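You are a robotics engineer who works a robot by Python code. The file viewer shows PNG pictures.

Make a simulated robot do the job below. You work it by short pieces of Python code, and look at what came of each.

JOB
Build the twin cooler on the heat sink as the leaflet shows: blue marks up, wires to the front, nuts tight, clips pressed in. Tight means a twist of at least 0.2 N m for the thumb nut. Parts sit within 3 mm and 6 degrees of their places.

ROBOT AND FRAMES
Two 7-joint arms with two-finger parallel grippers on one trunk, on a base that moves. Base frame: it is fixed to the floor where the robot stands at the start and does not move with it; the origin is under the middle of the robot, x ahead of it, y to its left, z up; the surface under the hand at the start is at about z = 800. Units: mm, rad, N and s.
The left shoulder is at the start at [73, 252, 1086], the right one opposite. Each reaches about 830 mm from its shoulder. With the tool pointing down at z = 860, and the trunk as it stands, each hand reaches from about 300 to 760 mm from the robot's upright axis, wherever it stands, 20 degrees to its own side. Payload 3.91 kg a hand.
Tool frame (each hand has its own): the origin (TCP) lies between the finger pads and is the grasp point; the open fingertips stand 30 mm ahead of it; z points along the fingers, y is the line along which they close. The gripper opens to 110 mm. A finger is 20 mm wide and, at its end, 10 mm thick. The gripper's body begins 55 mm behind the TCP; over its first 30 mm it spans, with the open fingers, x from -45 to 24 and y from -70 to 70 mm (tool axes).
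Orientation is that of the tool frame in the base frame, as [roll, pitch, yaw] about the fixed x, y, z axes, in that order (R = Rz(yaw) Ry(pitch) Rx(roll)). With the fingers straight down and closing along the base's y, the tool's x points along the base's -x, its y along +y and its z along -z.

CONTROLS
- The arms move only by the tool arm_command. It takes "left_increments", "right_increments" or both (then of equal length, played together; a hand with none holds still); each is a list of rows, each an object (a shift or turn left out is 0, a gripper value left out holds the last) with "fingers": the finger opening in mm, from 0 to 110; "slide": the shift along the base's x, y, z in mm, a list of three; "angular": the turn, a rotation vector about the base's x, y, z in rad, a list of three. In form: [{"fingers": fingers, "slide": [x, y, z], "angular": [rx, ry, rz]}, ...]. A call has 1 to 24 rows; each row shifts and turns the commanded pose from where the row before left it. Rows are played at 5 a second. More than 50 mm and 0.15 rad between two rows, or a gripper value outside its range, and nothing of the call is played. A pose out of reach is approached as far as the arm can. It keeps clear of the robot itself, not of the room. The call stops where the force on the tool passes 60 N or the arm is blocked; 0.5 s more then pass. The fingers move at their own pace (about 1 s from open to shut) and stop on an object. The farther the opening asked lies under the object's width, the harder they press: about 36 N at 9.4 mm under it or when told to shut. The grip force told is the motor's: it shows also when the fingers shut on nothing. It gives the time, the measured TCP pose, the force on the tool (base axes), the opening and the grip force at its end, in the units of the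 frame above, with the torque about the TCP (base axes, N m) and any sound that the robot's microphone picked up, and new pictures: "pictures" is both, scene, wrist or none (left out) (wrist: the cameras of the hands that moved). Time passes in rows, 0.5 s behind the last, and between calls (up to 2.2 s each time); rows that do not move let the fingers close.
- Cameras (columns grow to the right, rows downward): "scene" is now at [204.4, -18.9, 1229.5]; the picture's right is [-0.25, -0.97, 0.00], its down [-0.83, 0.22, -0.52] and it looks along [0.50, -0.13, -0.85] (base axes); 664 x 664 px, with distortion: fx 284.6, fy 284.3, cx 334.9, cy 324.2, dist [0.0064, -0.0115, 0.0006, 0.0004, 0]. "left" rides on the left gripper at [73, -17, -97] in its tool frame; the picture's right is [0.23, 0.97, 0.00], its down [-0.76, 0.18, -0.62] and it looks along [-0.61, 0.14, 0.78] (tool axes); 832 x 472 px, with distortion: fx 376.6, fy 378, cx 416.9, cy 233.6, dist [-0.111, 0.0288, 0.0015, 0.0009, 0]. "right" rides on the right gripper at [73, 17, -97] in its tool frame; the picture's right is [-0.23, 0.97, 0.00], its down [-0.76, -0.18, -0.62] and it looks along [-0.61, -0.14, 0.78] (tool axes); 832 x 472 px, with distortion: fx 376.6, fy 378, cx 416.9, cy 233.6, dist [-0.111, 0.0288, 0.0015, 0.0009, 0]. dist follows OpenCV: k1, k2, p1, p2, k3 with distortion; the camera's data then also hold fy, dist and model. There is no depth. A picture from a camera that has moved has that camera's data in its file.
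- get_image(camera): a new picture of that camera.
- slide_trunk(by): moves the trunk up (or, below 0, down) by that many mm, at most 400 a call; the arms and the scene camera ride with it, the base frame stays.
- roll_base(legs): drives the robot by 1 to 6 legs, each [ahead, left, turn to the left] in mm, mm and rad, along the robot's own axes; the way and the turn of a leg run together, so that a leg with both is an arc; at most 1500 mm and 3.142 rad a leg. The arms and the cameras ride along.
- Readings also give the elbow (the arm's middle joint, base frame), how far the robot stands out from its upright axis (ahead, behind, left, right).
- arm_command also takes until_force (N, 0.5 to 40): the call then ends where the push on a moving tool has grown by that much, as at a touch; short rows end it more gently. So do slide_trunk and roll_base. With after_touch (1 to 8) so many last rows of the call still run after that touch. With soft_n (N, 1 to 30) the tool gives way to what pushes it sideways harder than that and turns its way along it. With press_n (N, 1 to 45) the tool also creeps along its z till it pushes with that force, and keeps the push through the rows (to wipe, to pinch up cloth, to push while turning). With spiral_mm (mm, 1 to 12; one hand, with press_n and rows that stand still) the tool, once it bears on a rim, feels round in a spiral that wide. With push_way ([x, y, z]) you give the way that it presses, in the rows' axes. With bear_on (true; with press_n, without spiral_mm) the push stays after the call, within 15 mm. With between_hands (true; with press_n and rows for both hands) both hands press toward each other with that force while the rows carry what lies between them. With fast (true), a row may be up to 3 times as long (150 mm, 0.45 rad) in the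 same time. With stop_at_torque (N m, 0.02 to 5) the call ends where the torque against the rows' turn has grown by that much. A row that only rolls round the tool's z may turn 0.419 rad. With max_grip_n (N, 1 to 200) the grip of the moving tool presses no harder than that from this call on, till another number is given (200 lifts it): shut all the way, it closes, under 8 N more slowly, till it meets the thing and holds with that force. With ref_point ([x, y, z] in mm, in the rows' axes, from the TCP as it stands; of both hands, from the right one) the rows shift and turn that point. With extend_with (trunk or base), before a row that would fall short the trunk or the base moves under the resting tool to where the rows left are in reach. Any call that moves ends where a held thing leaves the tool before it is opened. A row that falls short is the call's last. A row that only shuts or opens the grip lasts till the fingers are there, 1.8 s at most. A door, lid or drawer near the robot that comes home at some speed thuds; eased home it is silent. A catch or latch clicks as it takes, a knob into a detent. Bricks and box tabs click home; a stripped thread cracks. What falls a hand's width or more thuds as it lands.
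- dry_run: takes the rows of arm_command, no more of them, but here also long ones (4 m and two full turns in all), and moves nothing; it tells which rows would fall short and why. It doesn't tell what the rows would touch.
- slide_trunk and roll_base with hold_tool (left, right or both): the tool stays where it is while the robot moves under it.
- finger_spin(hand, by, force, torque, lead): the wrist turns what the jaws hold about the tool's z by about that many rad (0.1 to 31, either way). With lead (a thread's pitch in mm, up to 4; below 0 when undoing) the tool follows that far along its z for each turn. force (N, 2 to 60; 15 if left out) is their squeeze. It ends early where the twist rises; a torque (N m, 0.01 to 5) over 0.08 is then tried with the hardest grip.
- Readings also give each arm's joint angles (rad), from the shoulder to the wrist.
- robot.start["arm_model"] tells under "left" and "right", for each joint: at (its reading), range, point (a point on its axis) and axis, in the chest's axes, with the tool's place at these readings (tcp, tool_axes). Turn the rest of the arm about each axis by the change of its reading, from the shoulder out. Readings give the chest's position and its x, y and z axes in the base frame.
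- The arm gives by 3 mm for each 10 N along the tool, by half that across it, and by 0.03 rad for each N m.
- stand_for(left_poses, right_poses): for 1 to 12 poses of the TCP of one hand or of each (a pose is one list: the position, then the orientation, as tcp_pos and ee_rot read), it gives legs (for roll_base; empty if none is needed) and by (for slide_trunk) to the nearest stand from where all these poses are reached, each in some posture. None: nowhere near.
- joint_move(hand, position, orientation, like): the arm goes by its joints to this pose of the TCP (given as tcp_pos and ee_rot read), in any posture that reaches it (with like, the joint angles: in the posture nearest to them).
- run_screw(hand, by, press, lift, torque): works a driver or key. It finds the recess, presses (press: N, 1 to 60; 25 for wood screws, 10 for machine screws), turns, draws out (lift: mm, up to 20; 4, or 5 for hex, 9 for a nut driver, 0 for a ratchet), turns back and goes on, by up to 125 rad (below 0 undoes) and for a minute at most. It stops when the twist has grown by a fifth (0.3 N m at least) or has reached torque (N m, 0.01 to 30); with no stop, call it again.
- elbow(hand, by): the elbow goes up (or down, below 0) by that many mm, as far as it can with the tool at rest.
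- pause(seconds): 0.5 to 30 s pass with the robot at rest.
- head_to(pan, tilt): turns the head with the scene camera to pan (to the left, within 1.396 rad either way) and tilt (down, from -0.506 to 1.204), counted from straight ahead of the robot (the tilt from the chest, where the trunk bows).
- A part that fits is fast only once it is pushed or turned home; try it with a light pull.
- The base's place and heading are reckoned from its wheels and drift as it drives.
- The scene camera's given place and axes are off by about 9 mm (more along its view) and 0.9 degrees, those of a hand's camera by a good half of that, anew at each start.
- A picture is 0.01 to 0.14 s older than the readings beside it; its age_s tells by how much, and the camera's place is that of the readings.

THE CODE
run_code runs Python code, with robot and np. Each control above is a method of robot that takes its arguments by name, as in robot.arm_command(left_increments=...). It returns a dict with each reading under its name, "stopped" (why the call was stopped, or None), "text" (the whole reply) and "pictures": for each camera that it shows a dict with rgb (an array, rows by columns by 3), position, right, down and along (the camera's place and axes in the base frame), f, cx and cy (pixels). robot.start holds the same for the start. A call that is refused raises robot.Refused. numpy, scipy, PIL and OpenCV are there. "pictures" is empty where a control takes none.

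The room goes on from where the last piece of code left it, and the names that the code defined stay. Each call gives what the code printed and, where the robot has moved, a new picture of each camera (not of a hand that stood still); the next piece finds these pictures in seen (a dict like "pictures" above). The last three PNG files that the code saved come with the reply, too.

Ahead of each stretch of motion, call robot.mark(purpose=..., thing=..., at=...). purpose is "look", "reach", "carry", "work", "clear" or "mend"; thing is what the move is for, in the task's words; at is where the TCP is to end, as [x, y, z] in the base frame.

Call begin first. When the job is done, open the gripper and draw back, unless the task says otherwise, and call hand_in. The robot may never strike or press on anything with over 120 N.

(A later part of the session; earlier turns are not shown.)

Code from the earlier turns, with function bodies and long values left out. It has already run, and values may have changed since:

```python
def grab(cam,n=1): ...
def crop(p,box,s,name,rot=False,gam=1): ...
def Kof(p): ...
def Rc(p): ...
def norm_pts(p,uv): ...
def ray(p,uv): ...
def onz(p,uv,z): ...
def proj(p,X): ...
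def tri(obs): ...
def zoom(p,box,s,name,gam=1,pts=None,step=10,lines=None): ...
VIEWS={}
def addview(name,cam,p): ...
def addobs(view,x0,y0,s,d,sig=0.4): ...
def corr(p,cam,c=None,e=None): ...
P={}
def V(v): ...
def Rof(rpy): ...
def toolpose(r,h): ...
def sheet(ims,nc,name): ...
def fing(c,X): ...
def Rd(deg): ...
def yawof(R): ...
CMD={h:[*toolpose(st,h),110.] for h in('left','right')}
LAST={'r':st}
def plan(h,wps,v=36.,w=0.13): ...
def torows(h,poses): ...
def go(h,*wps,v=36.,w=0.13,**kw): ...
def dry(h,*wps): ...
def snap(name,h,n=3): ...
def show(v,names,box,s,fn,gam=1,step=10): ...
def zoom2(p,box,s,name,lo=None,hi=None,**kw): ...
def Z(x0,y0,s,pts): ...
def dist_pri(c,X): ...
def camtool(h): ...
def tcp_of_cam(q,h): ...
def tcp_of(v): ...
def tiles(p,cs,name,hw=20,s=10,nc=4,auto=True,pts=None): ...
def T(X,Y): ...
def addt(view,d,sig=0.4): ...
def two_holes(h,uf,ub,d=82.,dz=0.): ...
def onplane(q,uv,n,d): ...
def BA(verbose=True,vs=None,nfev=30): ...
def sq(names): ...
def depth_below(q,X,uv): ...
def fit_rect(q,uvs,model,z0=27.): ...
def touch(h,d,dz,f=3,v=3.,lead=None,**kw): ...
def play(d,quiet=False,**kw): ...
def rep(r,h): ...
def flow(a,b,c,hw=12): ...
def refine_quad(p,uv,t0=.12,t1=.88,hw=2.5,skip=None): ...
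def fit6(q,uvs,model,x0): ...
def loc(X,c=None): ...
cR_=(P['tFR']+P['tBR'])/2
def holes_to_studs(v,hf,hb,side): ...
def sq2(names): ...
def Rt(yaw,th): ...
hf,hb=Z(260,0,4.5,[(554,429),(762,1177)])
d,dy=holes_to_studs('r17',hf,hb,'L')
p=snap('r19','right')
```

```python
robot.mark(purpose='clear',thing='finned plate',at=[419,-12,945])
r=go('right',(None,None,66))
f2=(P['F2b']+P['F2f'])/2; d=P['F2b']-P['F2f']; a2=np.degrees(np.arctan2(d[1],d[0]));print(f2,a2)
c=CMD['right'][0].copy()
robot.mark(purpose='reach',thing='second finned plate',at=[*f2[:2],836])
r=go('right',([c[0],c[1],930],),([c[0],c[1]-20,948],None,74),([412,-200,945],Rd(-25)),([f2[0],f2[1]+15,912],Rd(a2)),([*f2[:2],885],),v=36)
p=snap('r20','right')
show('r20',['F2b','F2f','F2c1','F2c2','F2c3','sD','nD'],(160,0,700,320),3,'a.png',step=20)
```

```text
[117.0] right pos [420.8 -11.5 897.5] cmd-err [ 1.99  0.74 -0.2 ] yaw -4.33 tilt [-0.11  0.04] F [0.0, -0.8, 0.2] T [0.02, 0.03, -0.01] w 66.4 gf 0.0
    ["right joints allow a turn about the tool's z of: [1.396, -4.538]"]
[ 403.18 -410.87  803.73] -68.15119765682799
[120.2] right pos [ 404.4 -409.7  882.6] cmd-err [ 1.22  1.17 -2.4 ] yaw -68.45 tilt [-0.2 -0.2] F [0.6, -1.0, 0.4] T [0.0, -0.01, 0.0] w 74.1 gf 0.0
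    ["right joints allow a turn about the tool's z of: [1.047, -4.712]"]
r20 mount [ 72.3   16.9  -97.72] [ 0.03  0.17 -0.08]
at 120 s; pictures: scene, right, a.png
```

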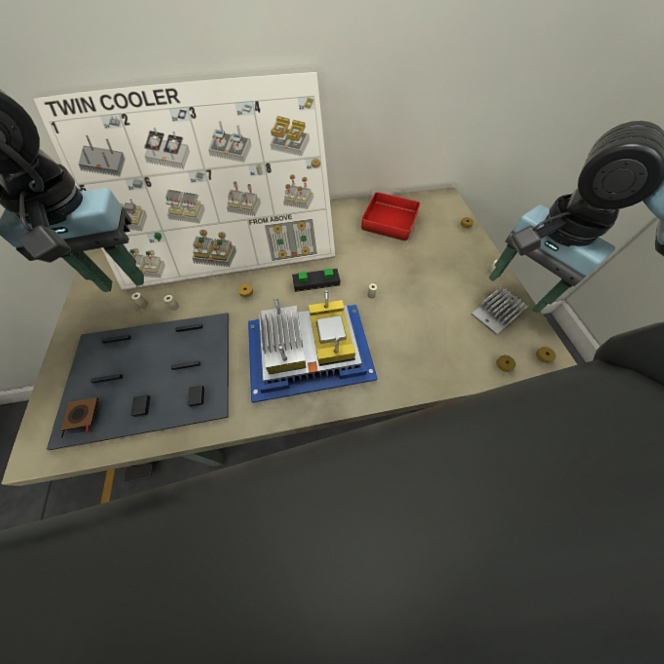

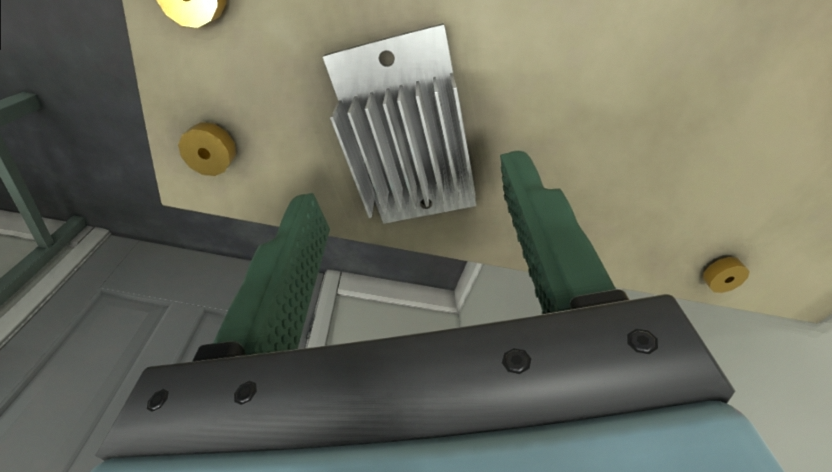

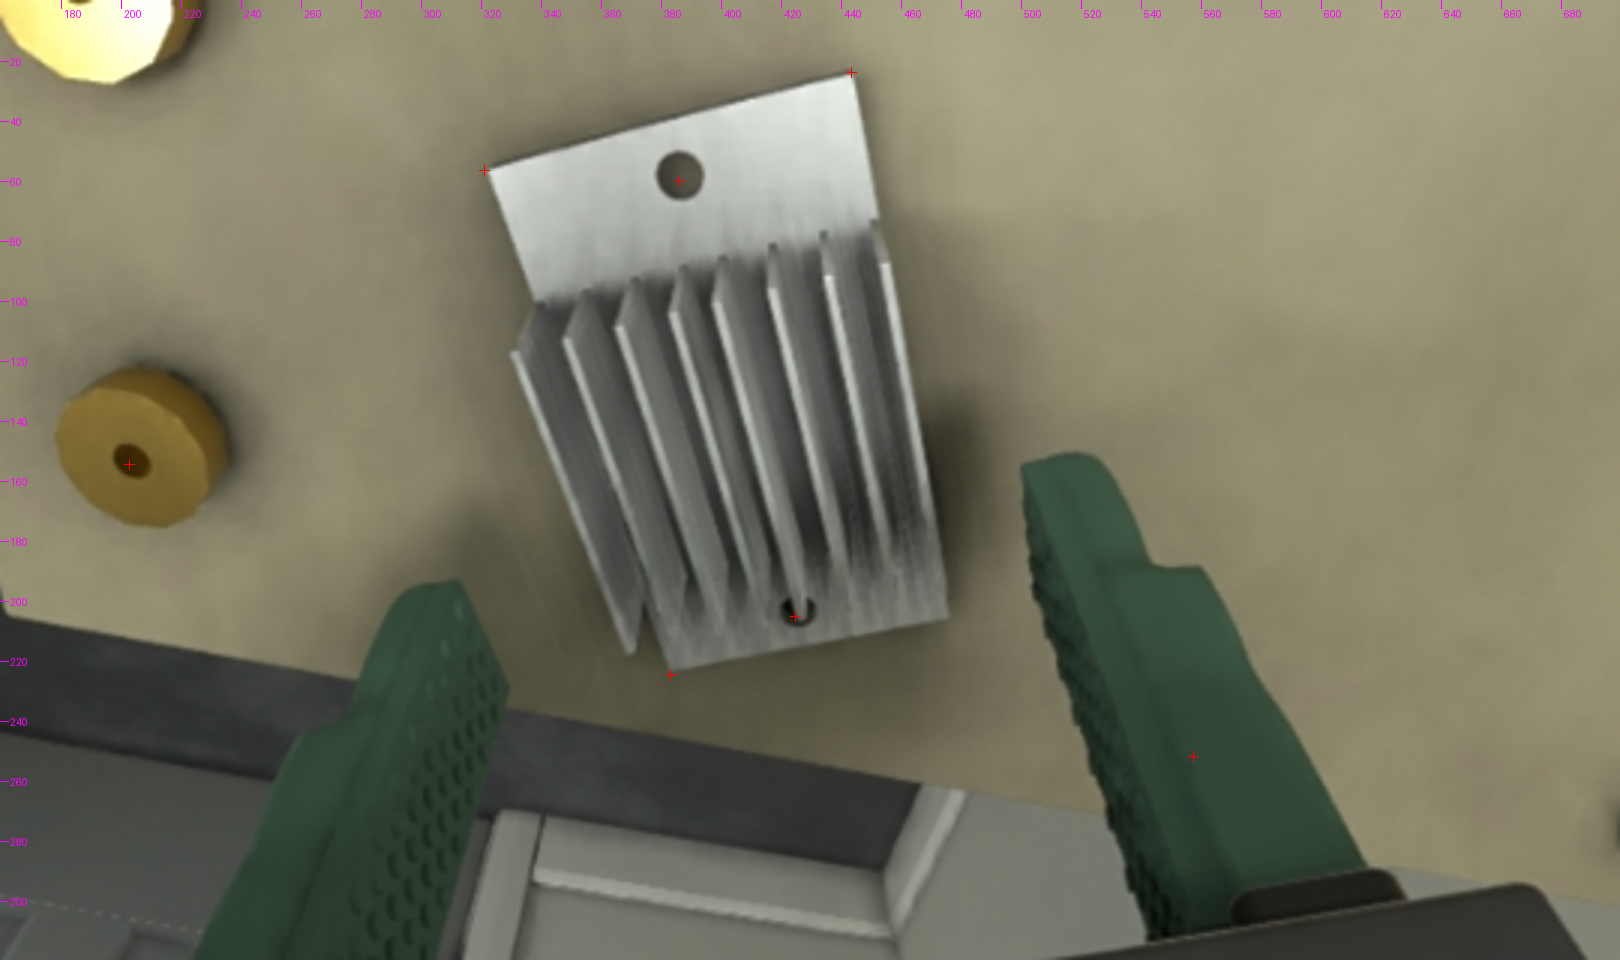

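```python
addobs('r20',160,0,3,{'F2f':(680,175),'F2b':(798,611),'F2c1':(853,74),'F2c2':(488,170),'F2c3':(671,671),'nD':(132,460)},.6)
BA(['F2f','F2b','F2c1','F2c2','F2c3','nD','nC','sD'])
print(tcp_of('r20'))
c=(P['F2f']+P['F2b'])/2; print(c, np.linalg.norm(P['F2f']-P['F2b']), np.degrees(np.arctan2(*(P['F2b']-P['F2f'])[1::-1])))
show('r20',['F2f','F2b','F2c1','F2c2','F2c3','nD'],(0,0,832,472),1.5,'a.png',step=50)
```

```text
cost 211.2 rms 0.32 big: [('l12', 'tFL', array([0.7, 1.3])), ('l12', 'pFL', array([1.2, 0.4])), ('r4', 'sC', array([1.3, 0.5])), ('r8', 'B1b', array([1.4, 0. ])), ('r8', 'B1c', array([-1.3,  0.8])), ('r10', 'sB', array([0.1, 1.9])), ('r10', 'mBR', array([-1.5,  0.1]))] GP [ 0.81  9.8  29.52] [0.15 0.08 0.54] fing rms 0.54
left mount [ 71.06 -11.79 -97.44] [ 0.3  -0.31  0.23] sd [0.15 0.32 0.35]
right mount [ 81.42  21.3  -99.1 ] [-0.49  0.42 -0.15] sd [0.17 0.35 0.39]
F2f [ 387.76 -372.49  803.71] [0.4  0.4  0.48]
F2b [ 418.55 -448.62  803.71] [0.46 0.44 0.48]
F2c1 [ 410.74 -354.18  803.7 ] [0.41 0.4  0.48]
F2c2 [ 358.63 -375.48  803.7 ] [0.41 0.42 0.48]
F2c3 [ 396.16 -466.64  803.72] [0.48 0.55 0.48]
nD [ 299.4  -428.26  812.72] [0.45 0.49 0.52]
nC [ 303.64 -353.97  812.72] [0.42 0.43 0.52]
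sD [ 494.99 -453.49  825.41] [0.52 0.72 0.49]
(array([ 404.6 , -410.78,  883.67]), array([[-0.37,  0.93, -0.01],
       [ 0.93,  0.37, -0.  ],
       [ 0.  , -0.01, -1.  ]]))
[ 403.16 -410.55  803.71] 82.12697142036622 -67.98179675332463
at 120 s; pictures: a.png
```

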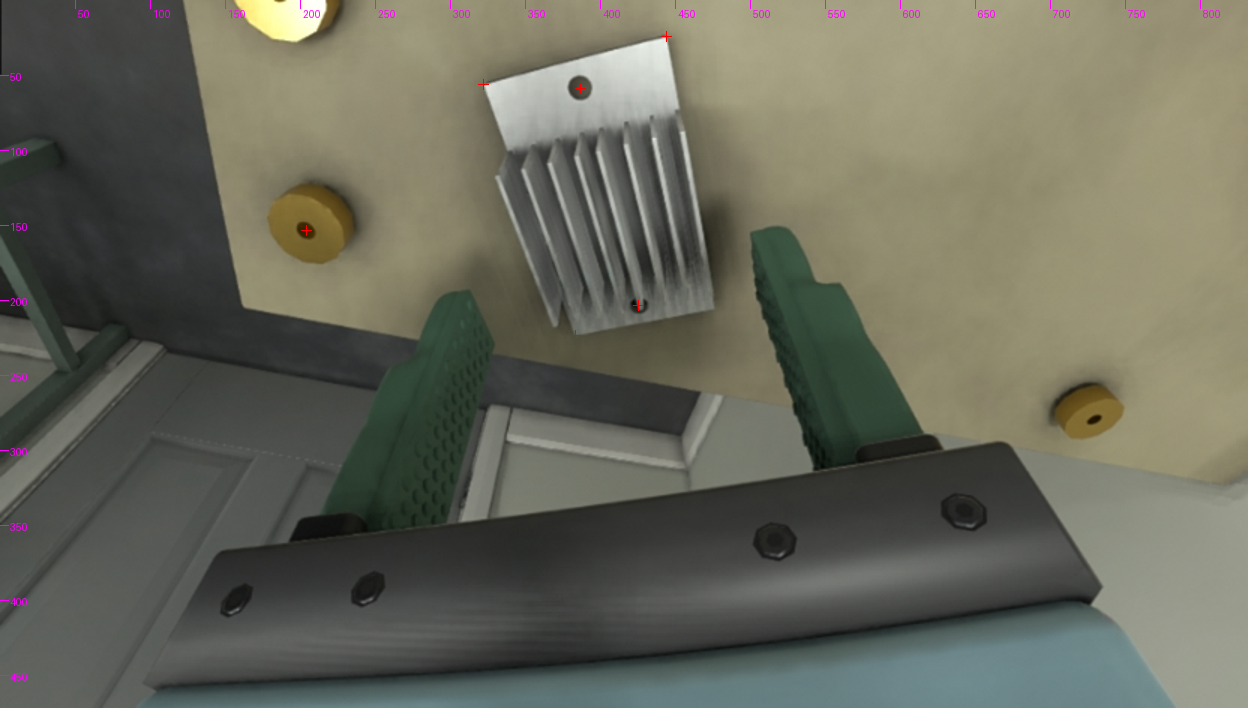

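```python
off=CMD['right'][0]-tcp_of('r20')[0]
tgt=np.array([403.16,-410.55,836.5])+off*np.array([.7,.7,1])
robot.mark(purpose='reach',thing='second finned plate',at=[403.2,-410.6,836.5])
r=go('right',(tgt,Rd(-68.0),68),v=20)
r=go('right',(None,None,46),max_grip_n=25)
p=snap('r21','right')
zoom(p,(200,0,632,320),3,'a.png',step=20)
```

```text
[121.5] right pos [ 404.  -410.   837.8] cmd-err [ 1.83  0.61 -0.03] yaw -67.87 tilt [-0.21 -0.33] F [0.2, -0.5, -0.1] T [-0.02, -0.03, 0.02] w 68.3 gf 0.0
    ["right joints allow a turn about the tool's z of: [1.047, -4.887]"]
[122.2] right pos [ 404.1 -410.   837.7] cmd-err [ 1.93  0.61 -0.13] yaw -67.93 tilt [-0.41 -0.29] F [-0.3, -0.3, 0.0] T [-0.02, 0.04, -0.02] w 55.2 gf 23.9
    ["right joints allow a turn about the tool's z of: [1.047, -4.887]"]
r21 mount [ 71.26  16.71 -95.69] [-0.14  0.08 -0.06]
at 122 s; pictures: scene, right, a.png
```

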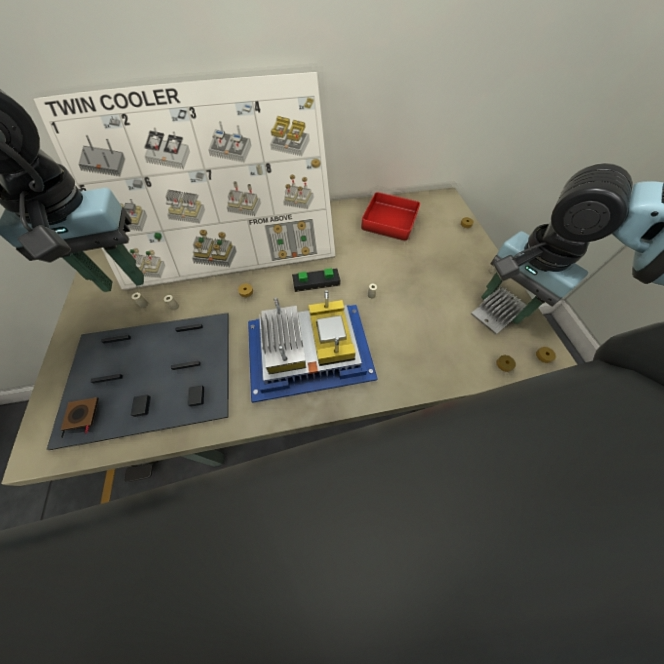

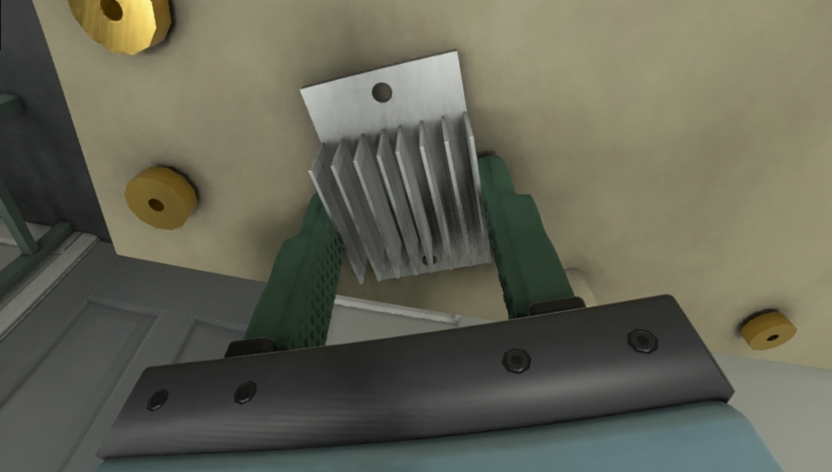

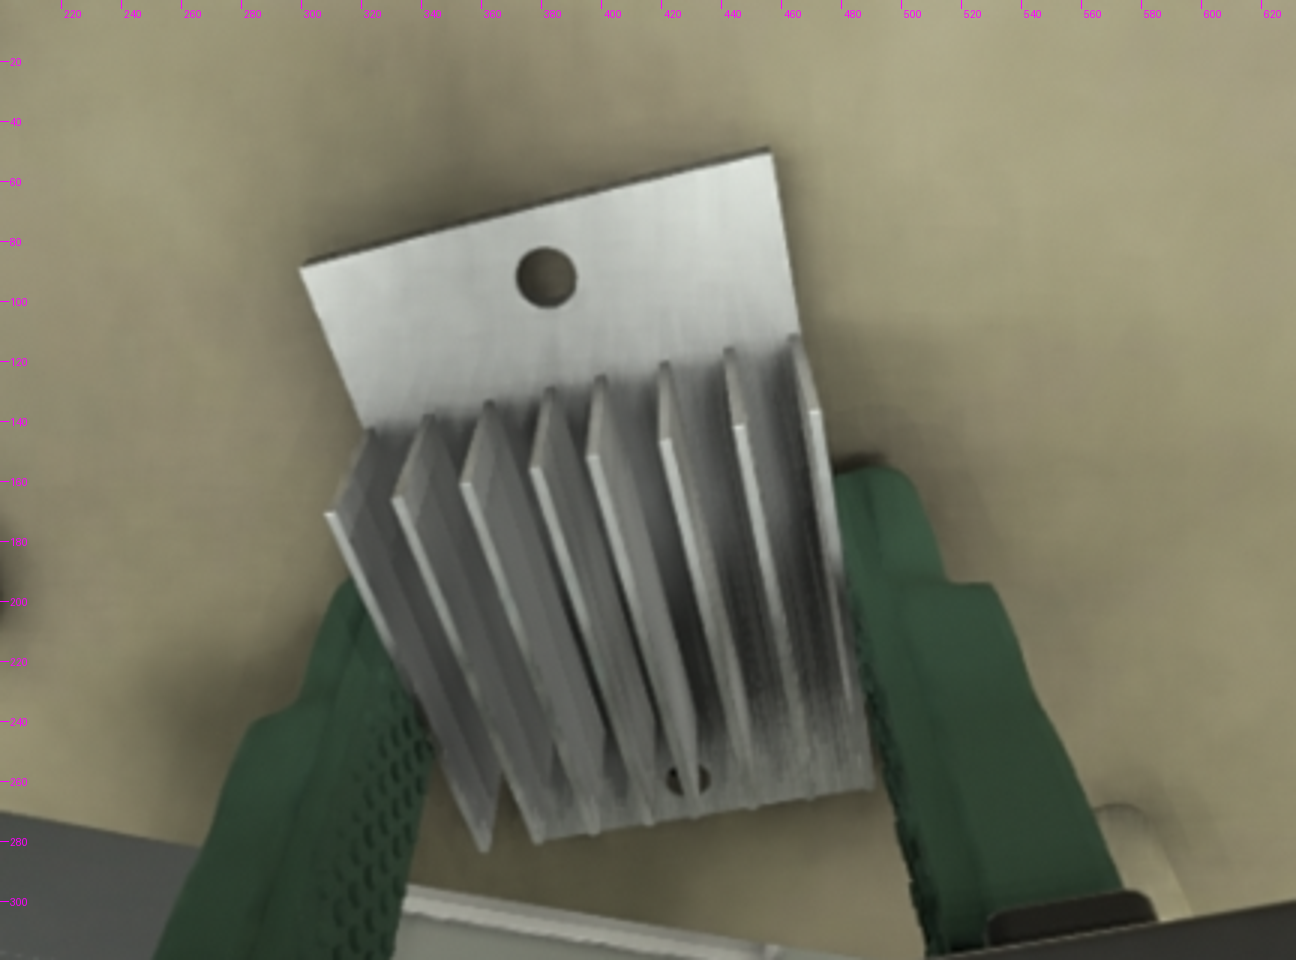

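```python
a,b=two_holes('right',(381.8,91.8),(428.8,259.2)); print(a,b)
mid=(a+b)/2
R=Rd(-4.8); dest=np.array([*cR_[:2],955.])-np.r_[(R@mid)[:2],0]; print(dest)
robot.mark(purpose='carry',thing='second finned plate',at=[float(dest[0]),float(dest[1]),897])
c=CMD['right'][0]
r=go('right',([c[0],c[1]+3,880],),([c[0]+3,c[1]+70,955],Rd(-52)),([dest[0],dest[1]-40,962],Rd(-8)),(dest,R),v=34)
p=snap('r22','right')
show('r22',['tFR','tBR','tFL','tBL','oR','oL','pFL','pFR','pBL','pBR','scFL','scFR','scBL','scBR'],(100,0,732,400),2,'a.png',step=20)
```

```text
[41.46  0.2  33.18] [-40.54   0.14  33.18]
[414.9  -86.51 955.  ]
[123.9] right pos [ 406.4 -335.3  952. ] cmd-err [  -8.5  -248.79   -3.  ] yaw -51.77 tilt [ 0.22 -0.34] F [-0.2, 1.0, 0.3] T [-0.02, -0.04, 0.01] w 45.7 gf 0.1
    ["right joints allow a turn about the tool's z of: [1.047, -4.712]", 'stopped in row 7 (right hand): the held thing left the tool; the commanded pose is now the measured one']
r22 mount [ 71.62  15.   -95.71] [-0.05  0.09 -0.09]
at 124 s; pictures: scene, right, a.png
```

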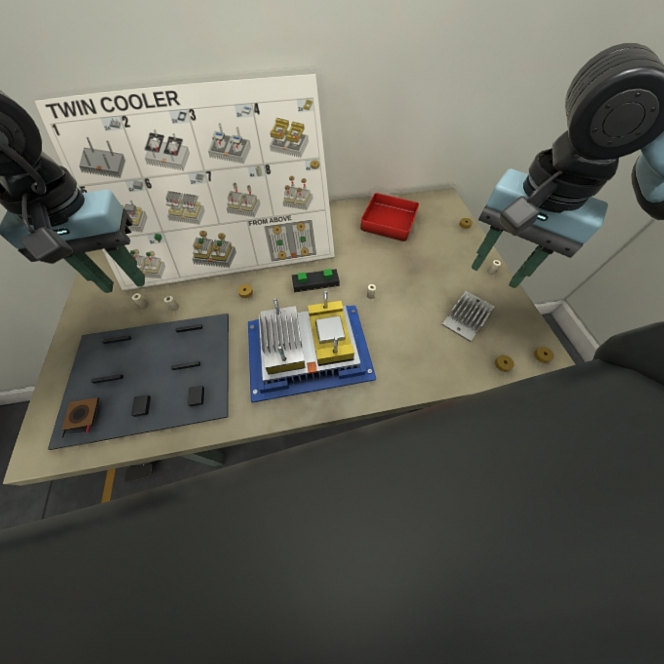

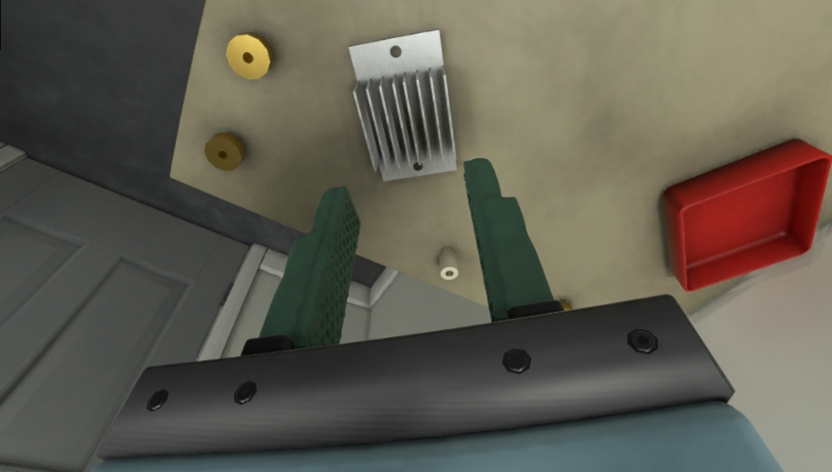

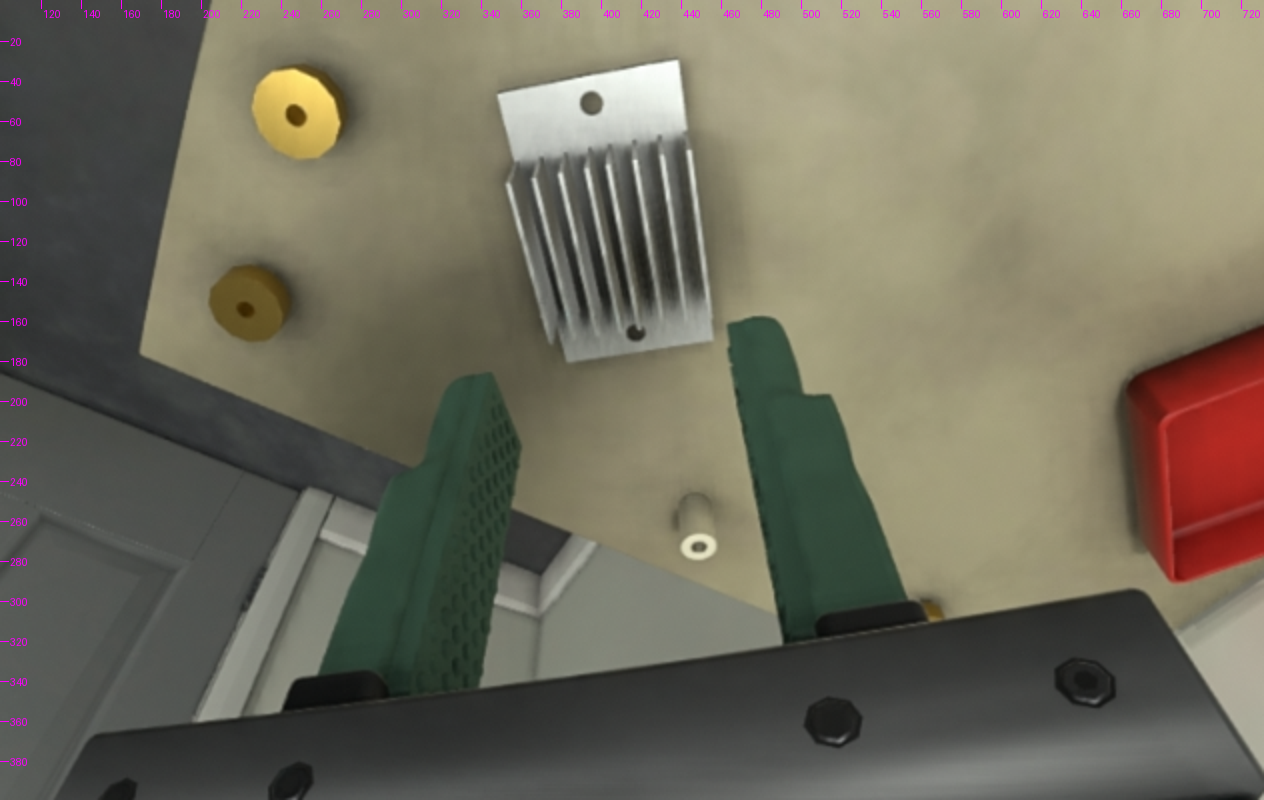

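```python
print(LAST['r']['text'])
p=VIEWS['r22'][1]
cs=[(247,57),(222,154),(448,272),(395,51),(417,166),(438,30),(349,47),(383,180),(455,169)]
tiles(p,cs,'a.png',hw=16,s=10,nc=4,pts=proj(V('r22'),np.array([P[k] for k in ['nC','nD','sD']])))
```

```text
time: 123.9
left_tcp_pos: [544.3, 196.1, 935.0]
left_ee_rot: [3.14, -0.003, -3.137]
left_force: [-1.3, -0.2, -0.1]
left_ft_torque: [0.0, 0.05, -0.04]
left_gripper_width: 33.7
left_finger_force: 0.0
left_joint angles: [2.121, 0.674, -1.491, 1.66, -1.548, 1.663, -2.15]
left_elbow: [352.1, 434.8, 1097.6]
right_tcp_pos: [406.4, -335.3, 952.0]
right_ee_rot: [-3.141, 0.007, 2.238]
right_force: [-0.2, 1.0, 0.3]
right_ft_torque: [-0.02, -0.04, 0.01]
right_gripper_width: 45.7
right_finger_force: 0.1
right_joint angles: [2.025, 1.264, -1.307, 2.194, 1.655, -1.74, 1.836]
right_elbow: [202.6, -560.7, 1085.9]
right joints allow a turn about the tool's z of: [1.047, -4.712]
trunk travel left (down, up): [-352.0, 163.0]
robot x, y, heading: [-3.6, -1.2, 0.0]
stands out: [596.0, 306.0, 505.0, 631.0]
chest position: [54.9, -0.9, 1100.0]
chest axes: [[0.8618, 0.0002, -0.5073], [0.0001, 1.0, 0.0005], [0.5073, -0.0004, 0.8618]]
head pan, tilt: [-0.255, 1.023]
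stopped in row 7 (right hand): the held thing left the tool; the commanded pose is now the measured one
at 124 s; pictures: a.png
```

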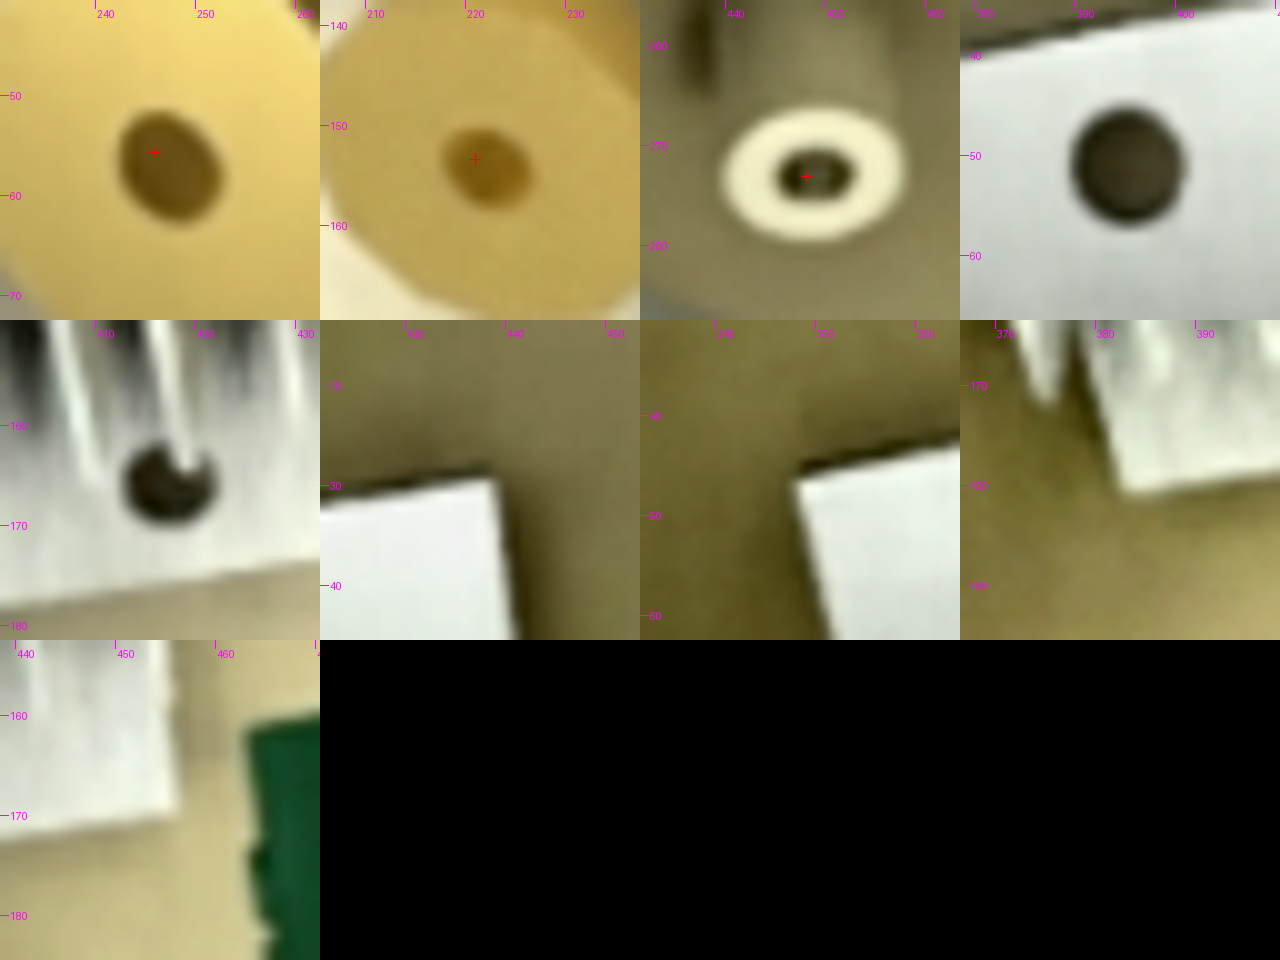

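```python
addt('r22',{'nC':(171,167),'nD':(488,169),'sD':(815,174)})
BA(['nC','nD','sD'])
q=V('r22')
hf=onz(q,T(1128,166),803.7); hb=onz(q,T(169,484),803.7)
cs=[onz(q,T(*x),803.7) for x in [(494,479),(795,483),(1121,493),(180,814)]]
print(hf,hb,np.linalg.norm(hf-hb),(hf+hb)/2,np.degrees(np.arctan2(*(hb-hf)[1::-1])))
print(cs,np.mean(cs,0),np.linalg.norm(cs[0]-cs[1]),np.linalg.norm(cs[1]-cs[2]),np.degrees(np.arctan2(*(cs[2]+cs[3]-cs[0]-cs[1])[1::-1])))
print(tcp_of('r22'),CMD['right'])
```

```text
cost 212.4 rms 0.32 big: [('l0', 'sC', array([-0.6, -1.2])), ('l12', 'tFL', array([0.6, 1.3])), ('l12', 'pFL', array([1.2, 0.4])), ('r4', 'sC', array([1.3, 0.5])), ('r8', 'B1b', array([1.4, 0. ])), ('r8', 'B1c', array([-1.3,  0.8])), ('r10', 'sB', array([0.1, 1.9])), ('r10', 'mBR', array([-1.5,  0.1])), ('r16', 'nB', array([-1.2,  0.9]))] GP [ 0.81  9.8  29.53] [0.14 0.08 0.53] fing rms 0.54
left mount [ 71.07 -11.81 -97.44] [ 0.3  -0.3   0.23] sd [0.15 0.32 0.34]
right mount [ 81.43  21.26 -99.12] [-0.48  0.43 -0.15] sd [0.17 0.35 0.39]
nC [ 303.76 -354.1   812.69] [0.39 0.39 0.52]
nD [ 299.45 -428.37  812.69] [0.42 0.46 0.52]
sD [ 494.9  -453.12  825.42] [0.48 0.61 0.48]
[ 385.05 -316.47  803.7 ] [ 432.23 -383.45  803.7 ] 81.93186800848598 [ 408.64 -349.96  803.7 ] -54.84129406443503
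[array([ 403.55, -293.76,  803.7 ]), array([ 357.61, -326.27,  803.7 ]), array([ 413.84, -406.26,  803.7 ]), array([ 460.01, -373.98,  803.7 ])] [ 408.75 -350.07  803.7 ] 56.275305637923005 97.77157546627058 -54.878584699287316
(array([ 405.33, -337.5 ,  950.61]), array([[-0.62,  0.78,  0.  ],
       [ 0.78,  0.62, -0.  ],
       [-0.01,  0.  , -1.  ]])) [array([ 406.4, -335.3,  952. ]), array([[-0.62,  0.79,  0.  ],
       [ 0.79,  0.62, -0.01],
       [-0.01, -0.  , -1.  ]]), 46]
at 124 s; pictures: none, as the robot has not moved
```

```python
robot.mark(purpose='mend',thing='second finned plate (slipped out)',at=[408.7,-350,832.5])
r=go('right',([409.0,-348.8,872],Rd(-54.86),72),v=30)
p=snap('r23','right')
P['G_f']=hf;P['G_b']=hb
tiles(p,proj(V('r23'),np.array([hf,hb,*cs,P['nD'],P['sD']])),'a.png',hw=16,s=10,nc=4,pts=proj(V('r23'),np.array([hf,hb,*cs,P['nD'],P['sD']])))
```

```text
[125.1] right pos [ 409.2 -351.   871.7] cmd-err [ 0.2 -2.2 -0.3] yaw -54.87 tilt [0.01 0.15] F [-0.2, -0.3, 0.2] T [-0.01, -0.01, 0.02] w 71.9 gf 0.1
    ["right joints allow a turn about the tool's z of: [1.047, -4.712]"]
r23 mount [ 73.93  16.83 -97.13] [ 0.02  0.05 -0.13]
at 125 s; pictures: scene, right, a.png
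```

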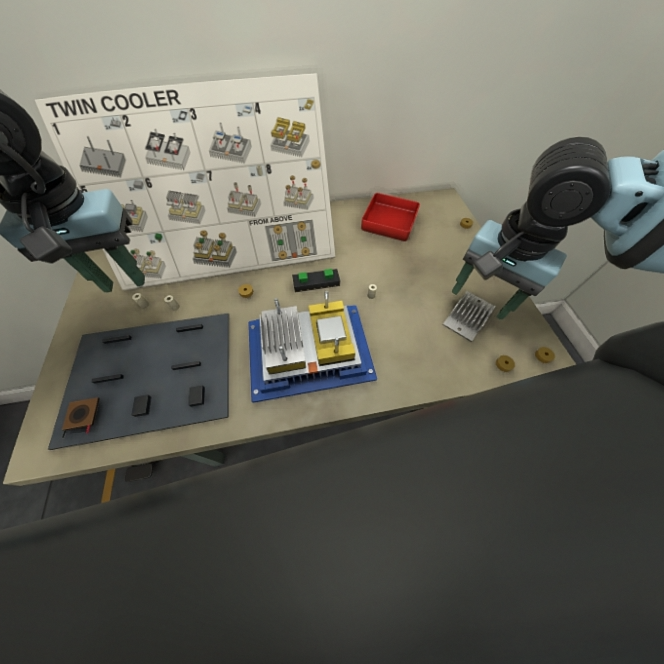

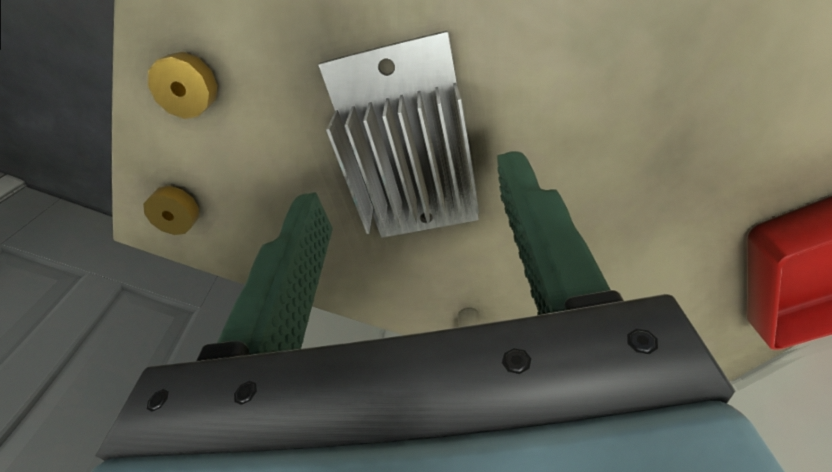

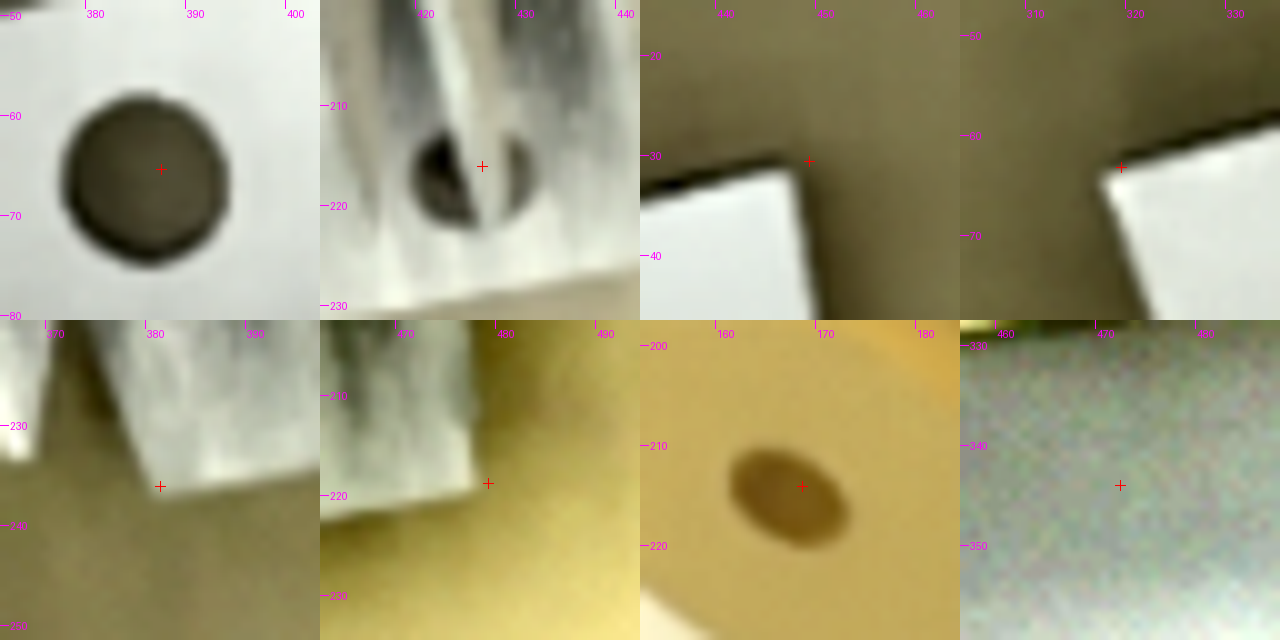

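```python
P.pop('G_f',None);P.pop('G_b',None)
a,b=two_holes('right',T(145,180),T(472,177)); print(a,b)
t,R=tcp_of('r23'); print(t, t+R@((a+b)/2))
m=(a+b)/2
d=R@np.array([m[0],m[1],0]); dz=m[2]-28.5
tgt=CMD['right'][0]+np.array([d[0],d[1],-dz]); print(tgt)
r=go('right',(tgt,None,68),v=18)
r=go('right',(None,None,40),max_grip_n=200)
p=snap('r24','right')
zoom(p,(200,0,632,320),3,'a.png',step=20)
```

```text
[41.36 -0.53 67.13] [-40.64  -0.62  67.13]
[ 408.89 -350.62  871.46] [ 408.18 -350.45  804.33]
[ 408.33 -348.84  833.37]
[126.3] right pos [ 408.1 -351.1  833. ] cmd-err [-0.23 -2.26 -0.37] yaw -54.87 tilt [0.01 0.15] F [0.1, -0.4, -0.4] T [0.0, 0.02, -0.01] w 68.0 gf 0.1
    ["right joints allow a turn about the tool's z of: [1.047, -4.712]"]
[126.8] right pos [ 408.  -351.1  833. ] cmd-err [-0.33 -2.26 -0.37] yaw -54.87 tilt [-0.09  0.07] F [-1.0, 1.4, 0.7] T [-0.01, 0.02, 0.03] w 55.6 gf 36.1
    ["right joints allow a turn about the tool's z of: [1.047, -4.712]"]
r24 mount [ 72.28  17.41 -97.27] [-0.16  0.04 -0.1 ]
at 127 s; pictures: scene, right, a.png
```

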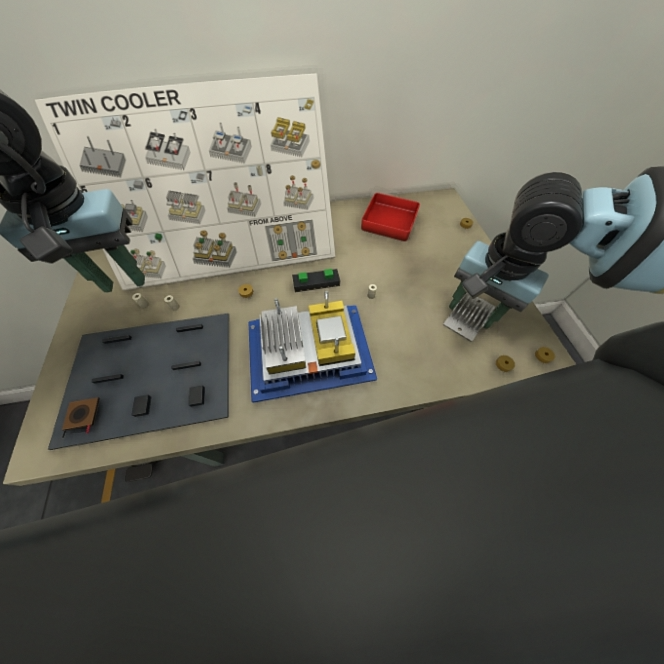

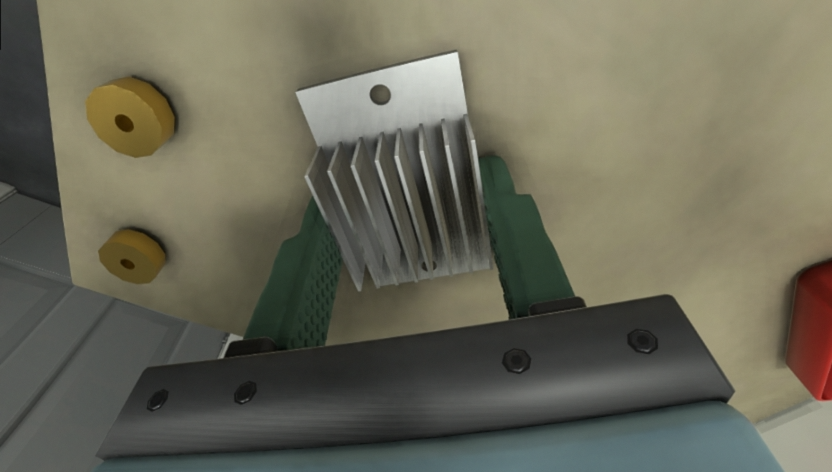

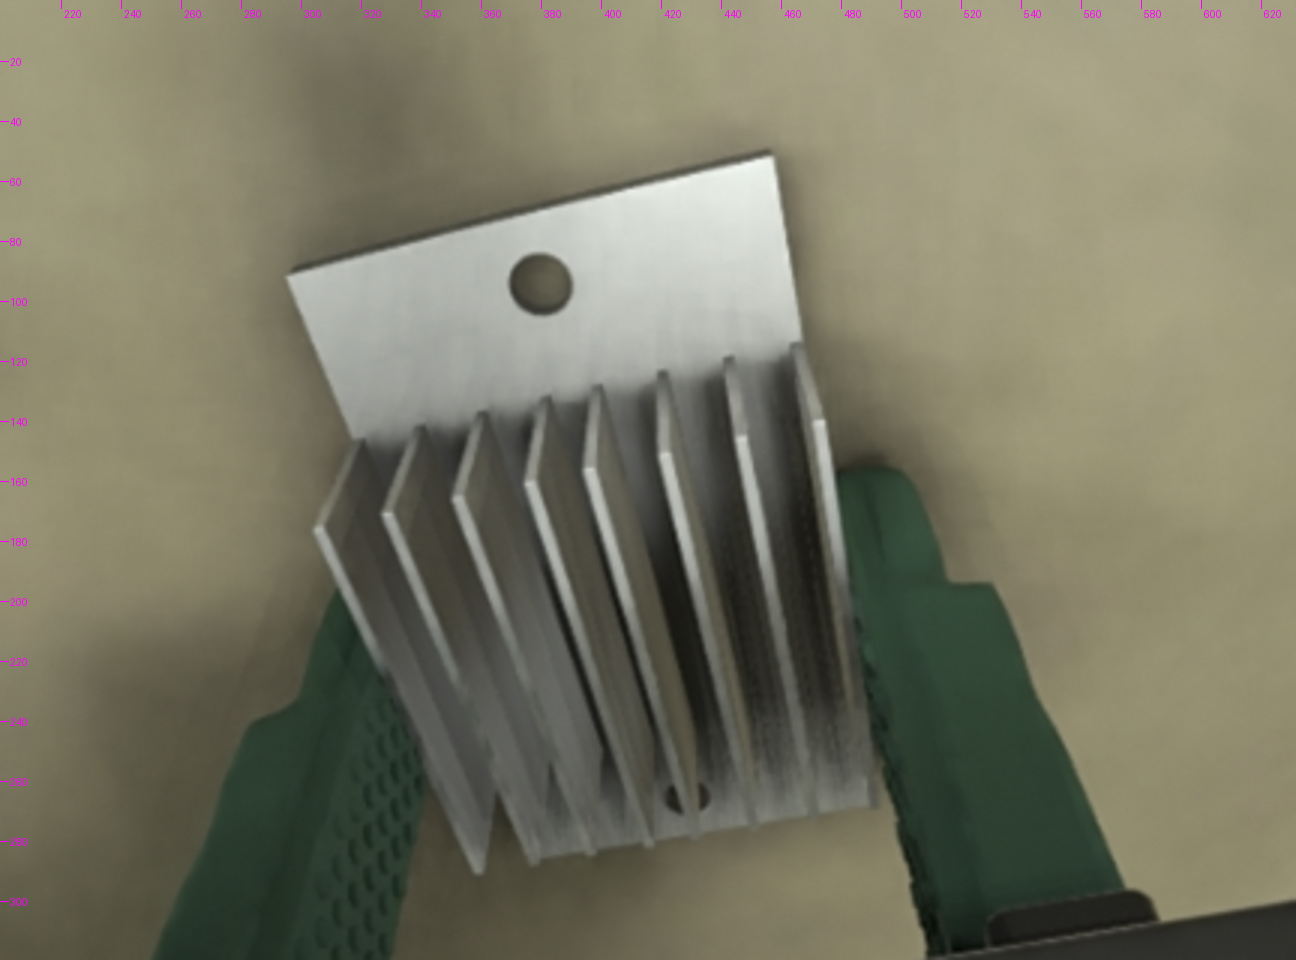

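```python
a,b=two_holes('right',(379.9,94.3),(428.7,265.2)); print(a,b)
mid=(a+b)/2
R=Rd(-4.8); dest=np.array([*cR_[:2],950.])-np.r_[(R@mid)[:2],0]; print(dest)
robot.mark(purpose='carry',thing='second finned plate',at=[float(dest[0]),float(dest[1]),892])
c=CMD['right'][0]
r=go('right',([c[0],c[1]+3,862],),([c[0]+3,c[1]+100,935],Rd(-35)),([dest[0],dest[1]-70,954],Rd(-10)),(dest,R),v=28)
p=snap('r25','right')
show('r25',['tFR','tBR','tFL','tBL','oR','oL','pFL','pFR','pBL','pBR','scFL','scFR','scBL','scBR'],(100,0,732,400),2,'a.png',step=20)
```

```text
[42.28  0.11 28.24] [-39.72   0.11  28.24]
[415.73 -86.52 950.  ]
[129.8] right pos [415.8 -86.8 949.2] cmd-err [ 0.07 -0.28 -0.8 ] yaw -4.79 tilt [ 0.33 -0.18] F [-0.1, -0.4, -0.7] T [0.0, 0.01, -0.01] w 55.3 gf 36.5
    ["right joints allow a turn about the tool's z of: [1.396, -4.538]"]
r25 mount [ 72.06  17.45 -95.38] [0.   0.12 0.09]
at 130 s; pictures: scene, right, a.png
```

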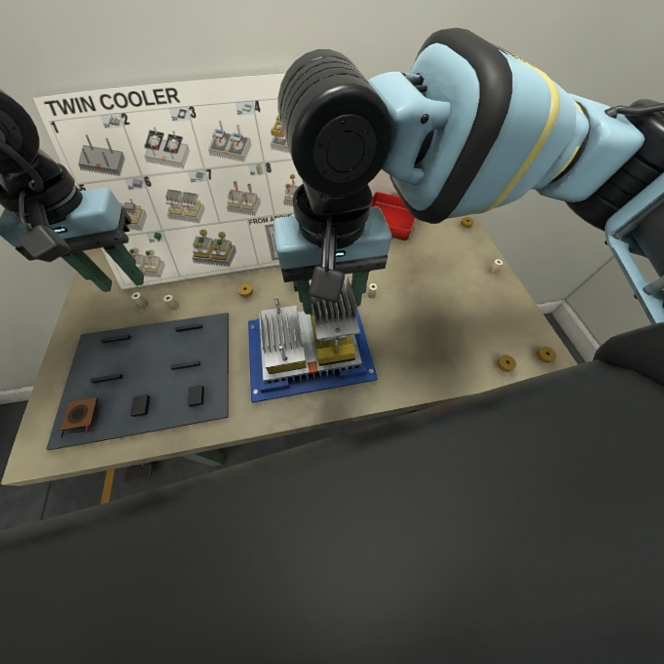

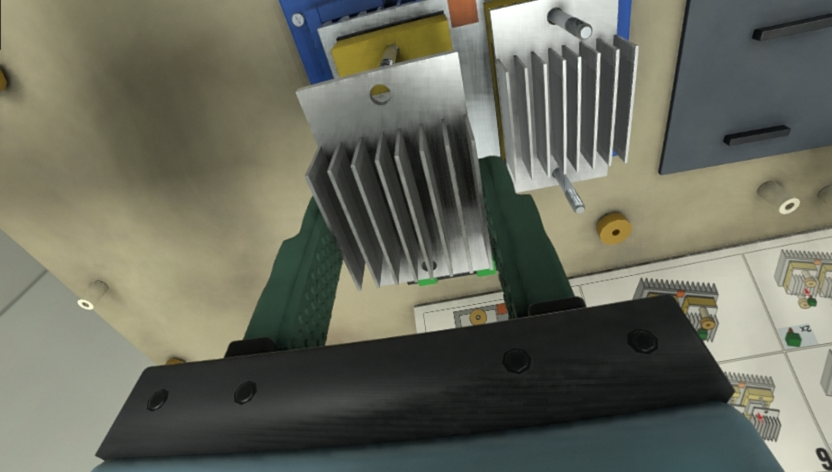

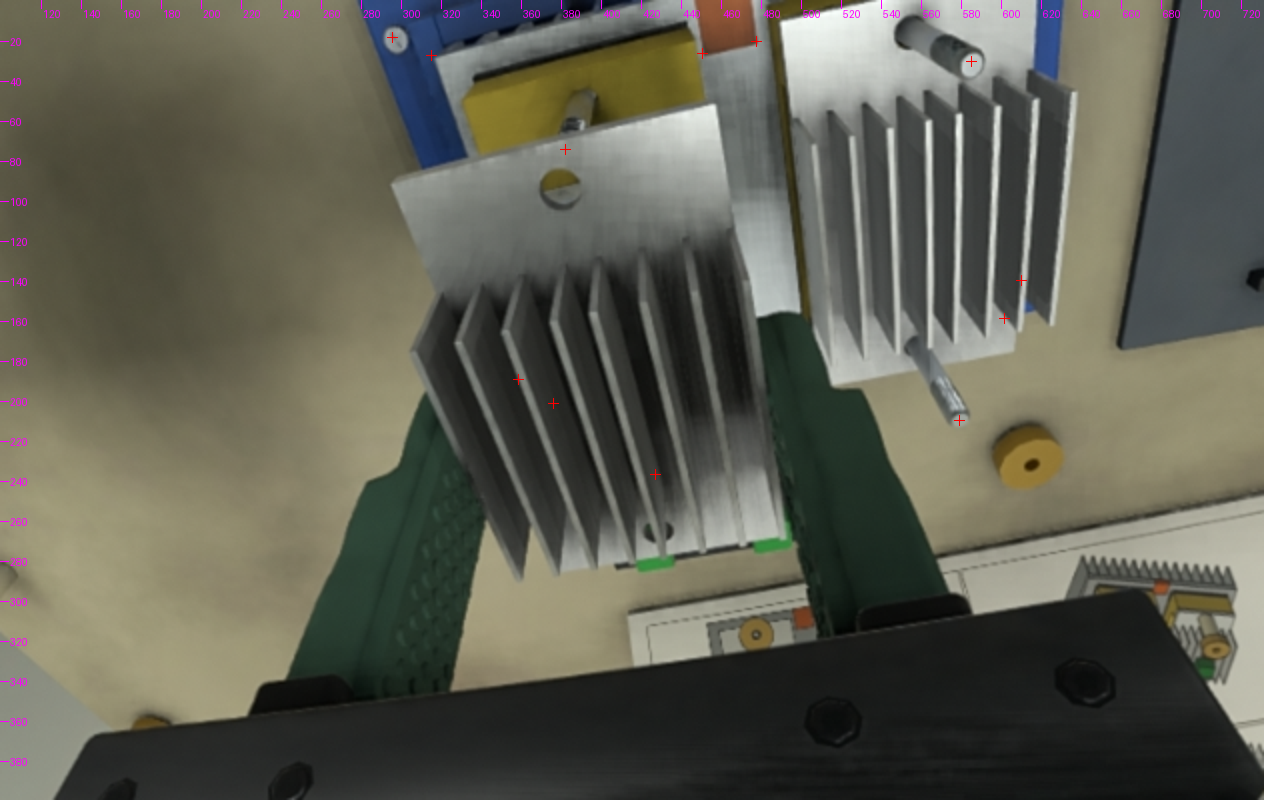

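```python
nm=['tFL','tBL','pFR','scFR','oR','nA','sB','sC']
u=proj(V('r25'),np.array([P[k] for k in nm]))
tiles(p,list(u)+[(380,94),(429,265)],'a.png',hw=16,s=10,nc=4,pts=u)
```

```text
at 130 s; pictures: a.png
```

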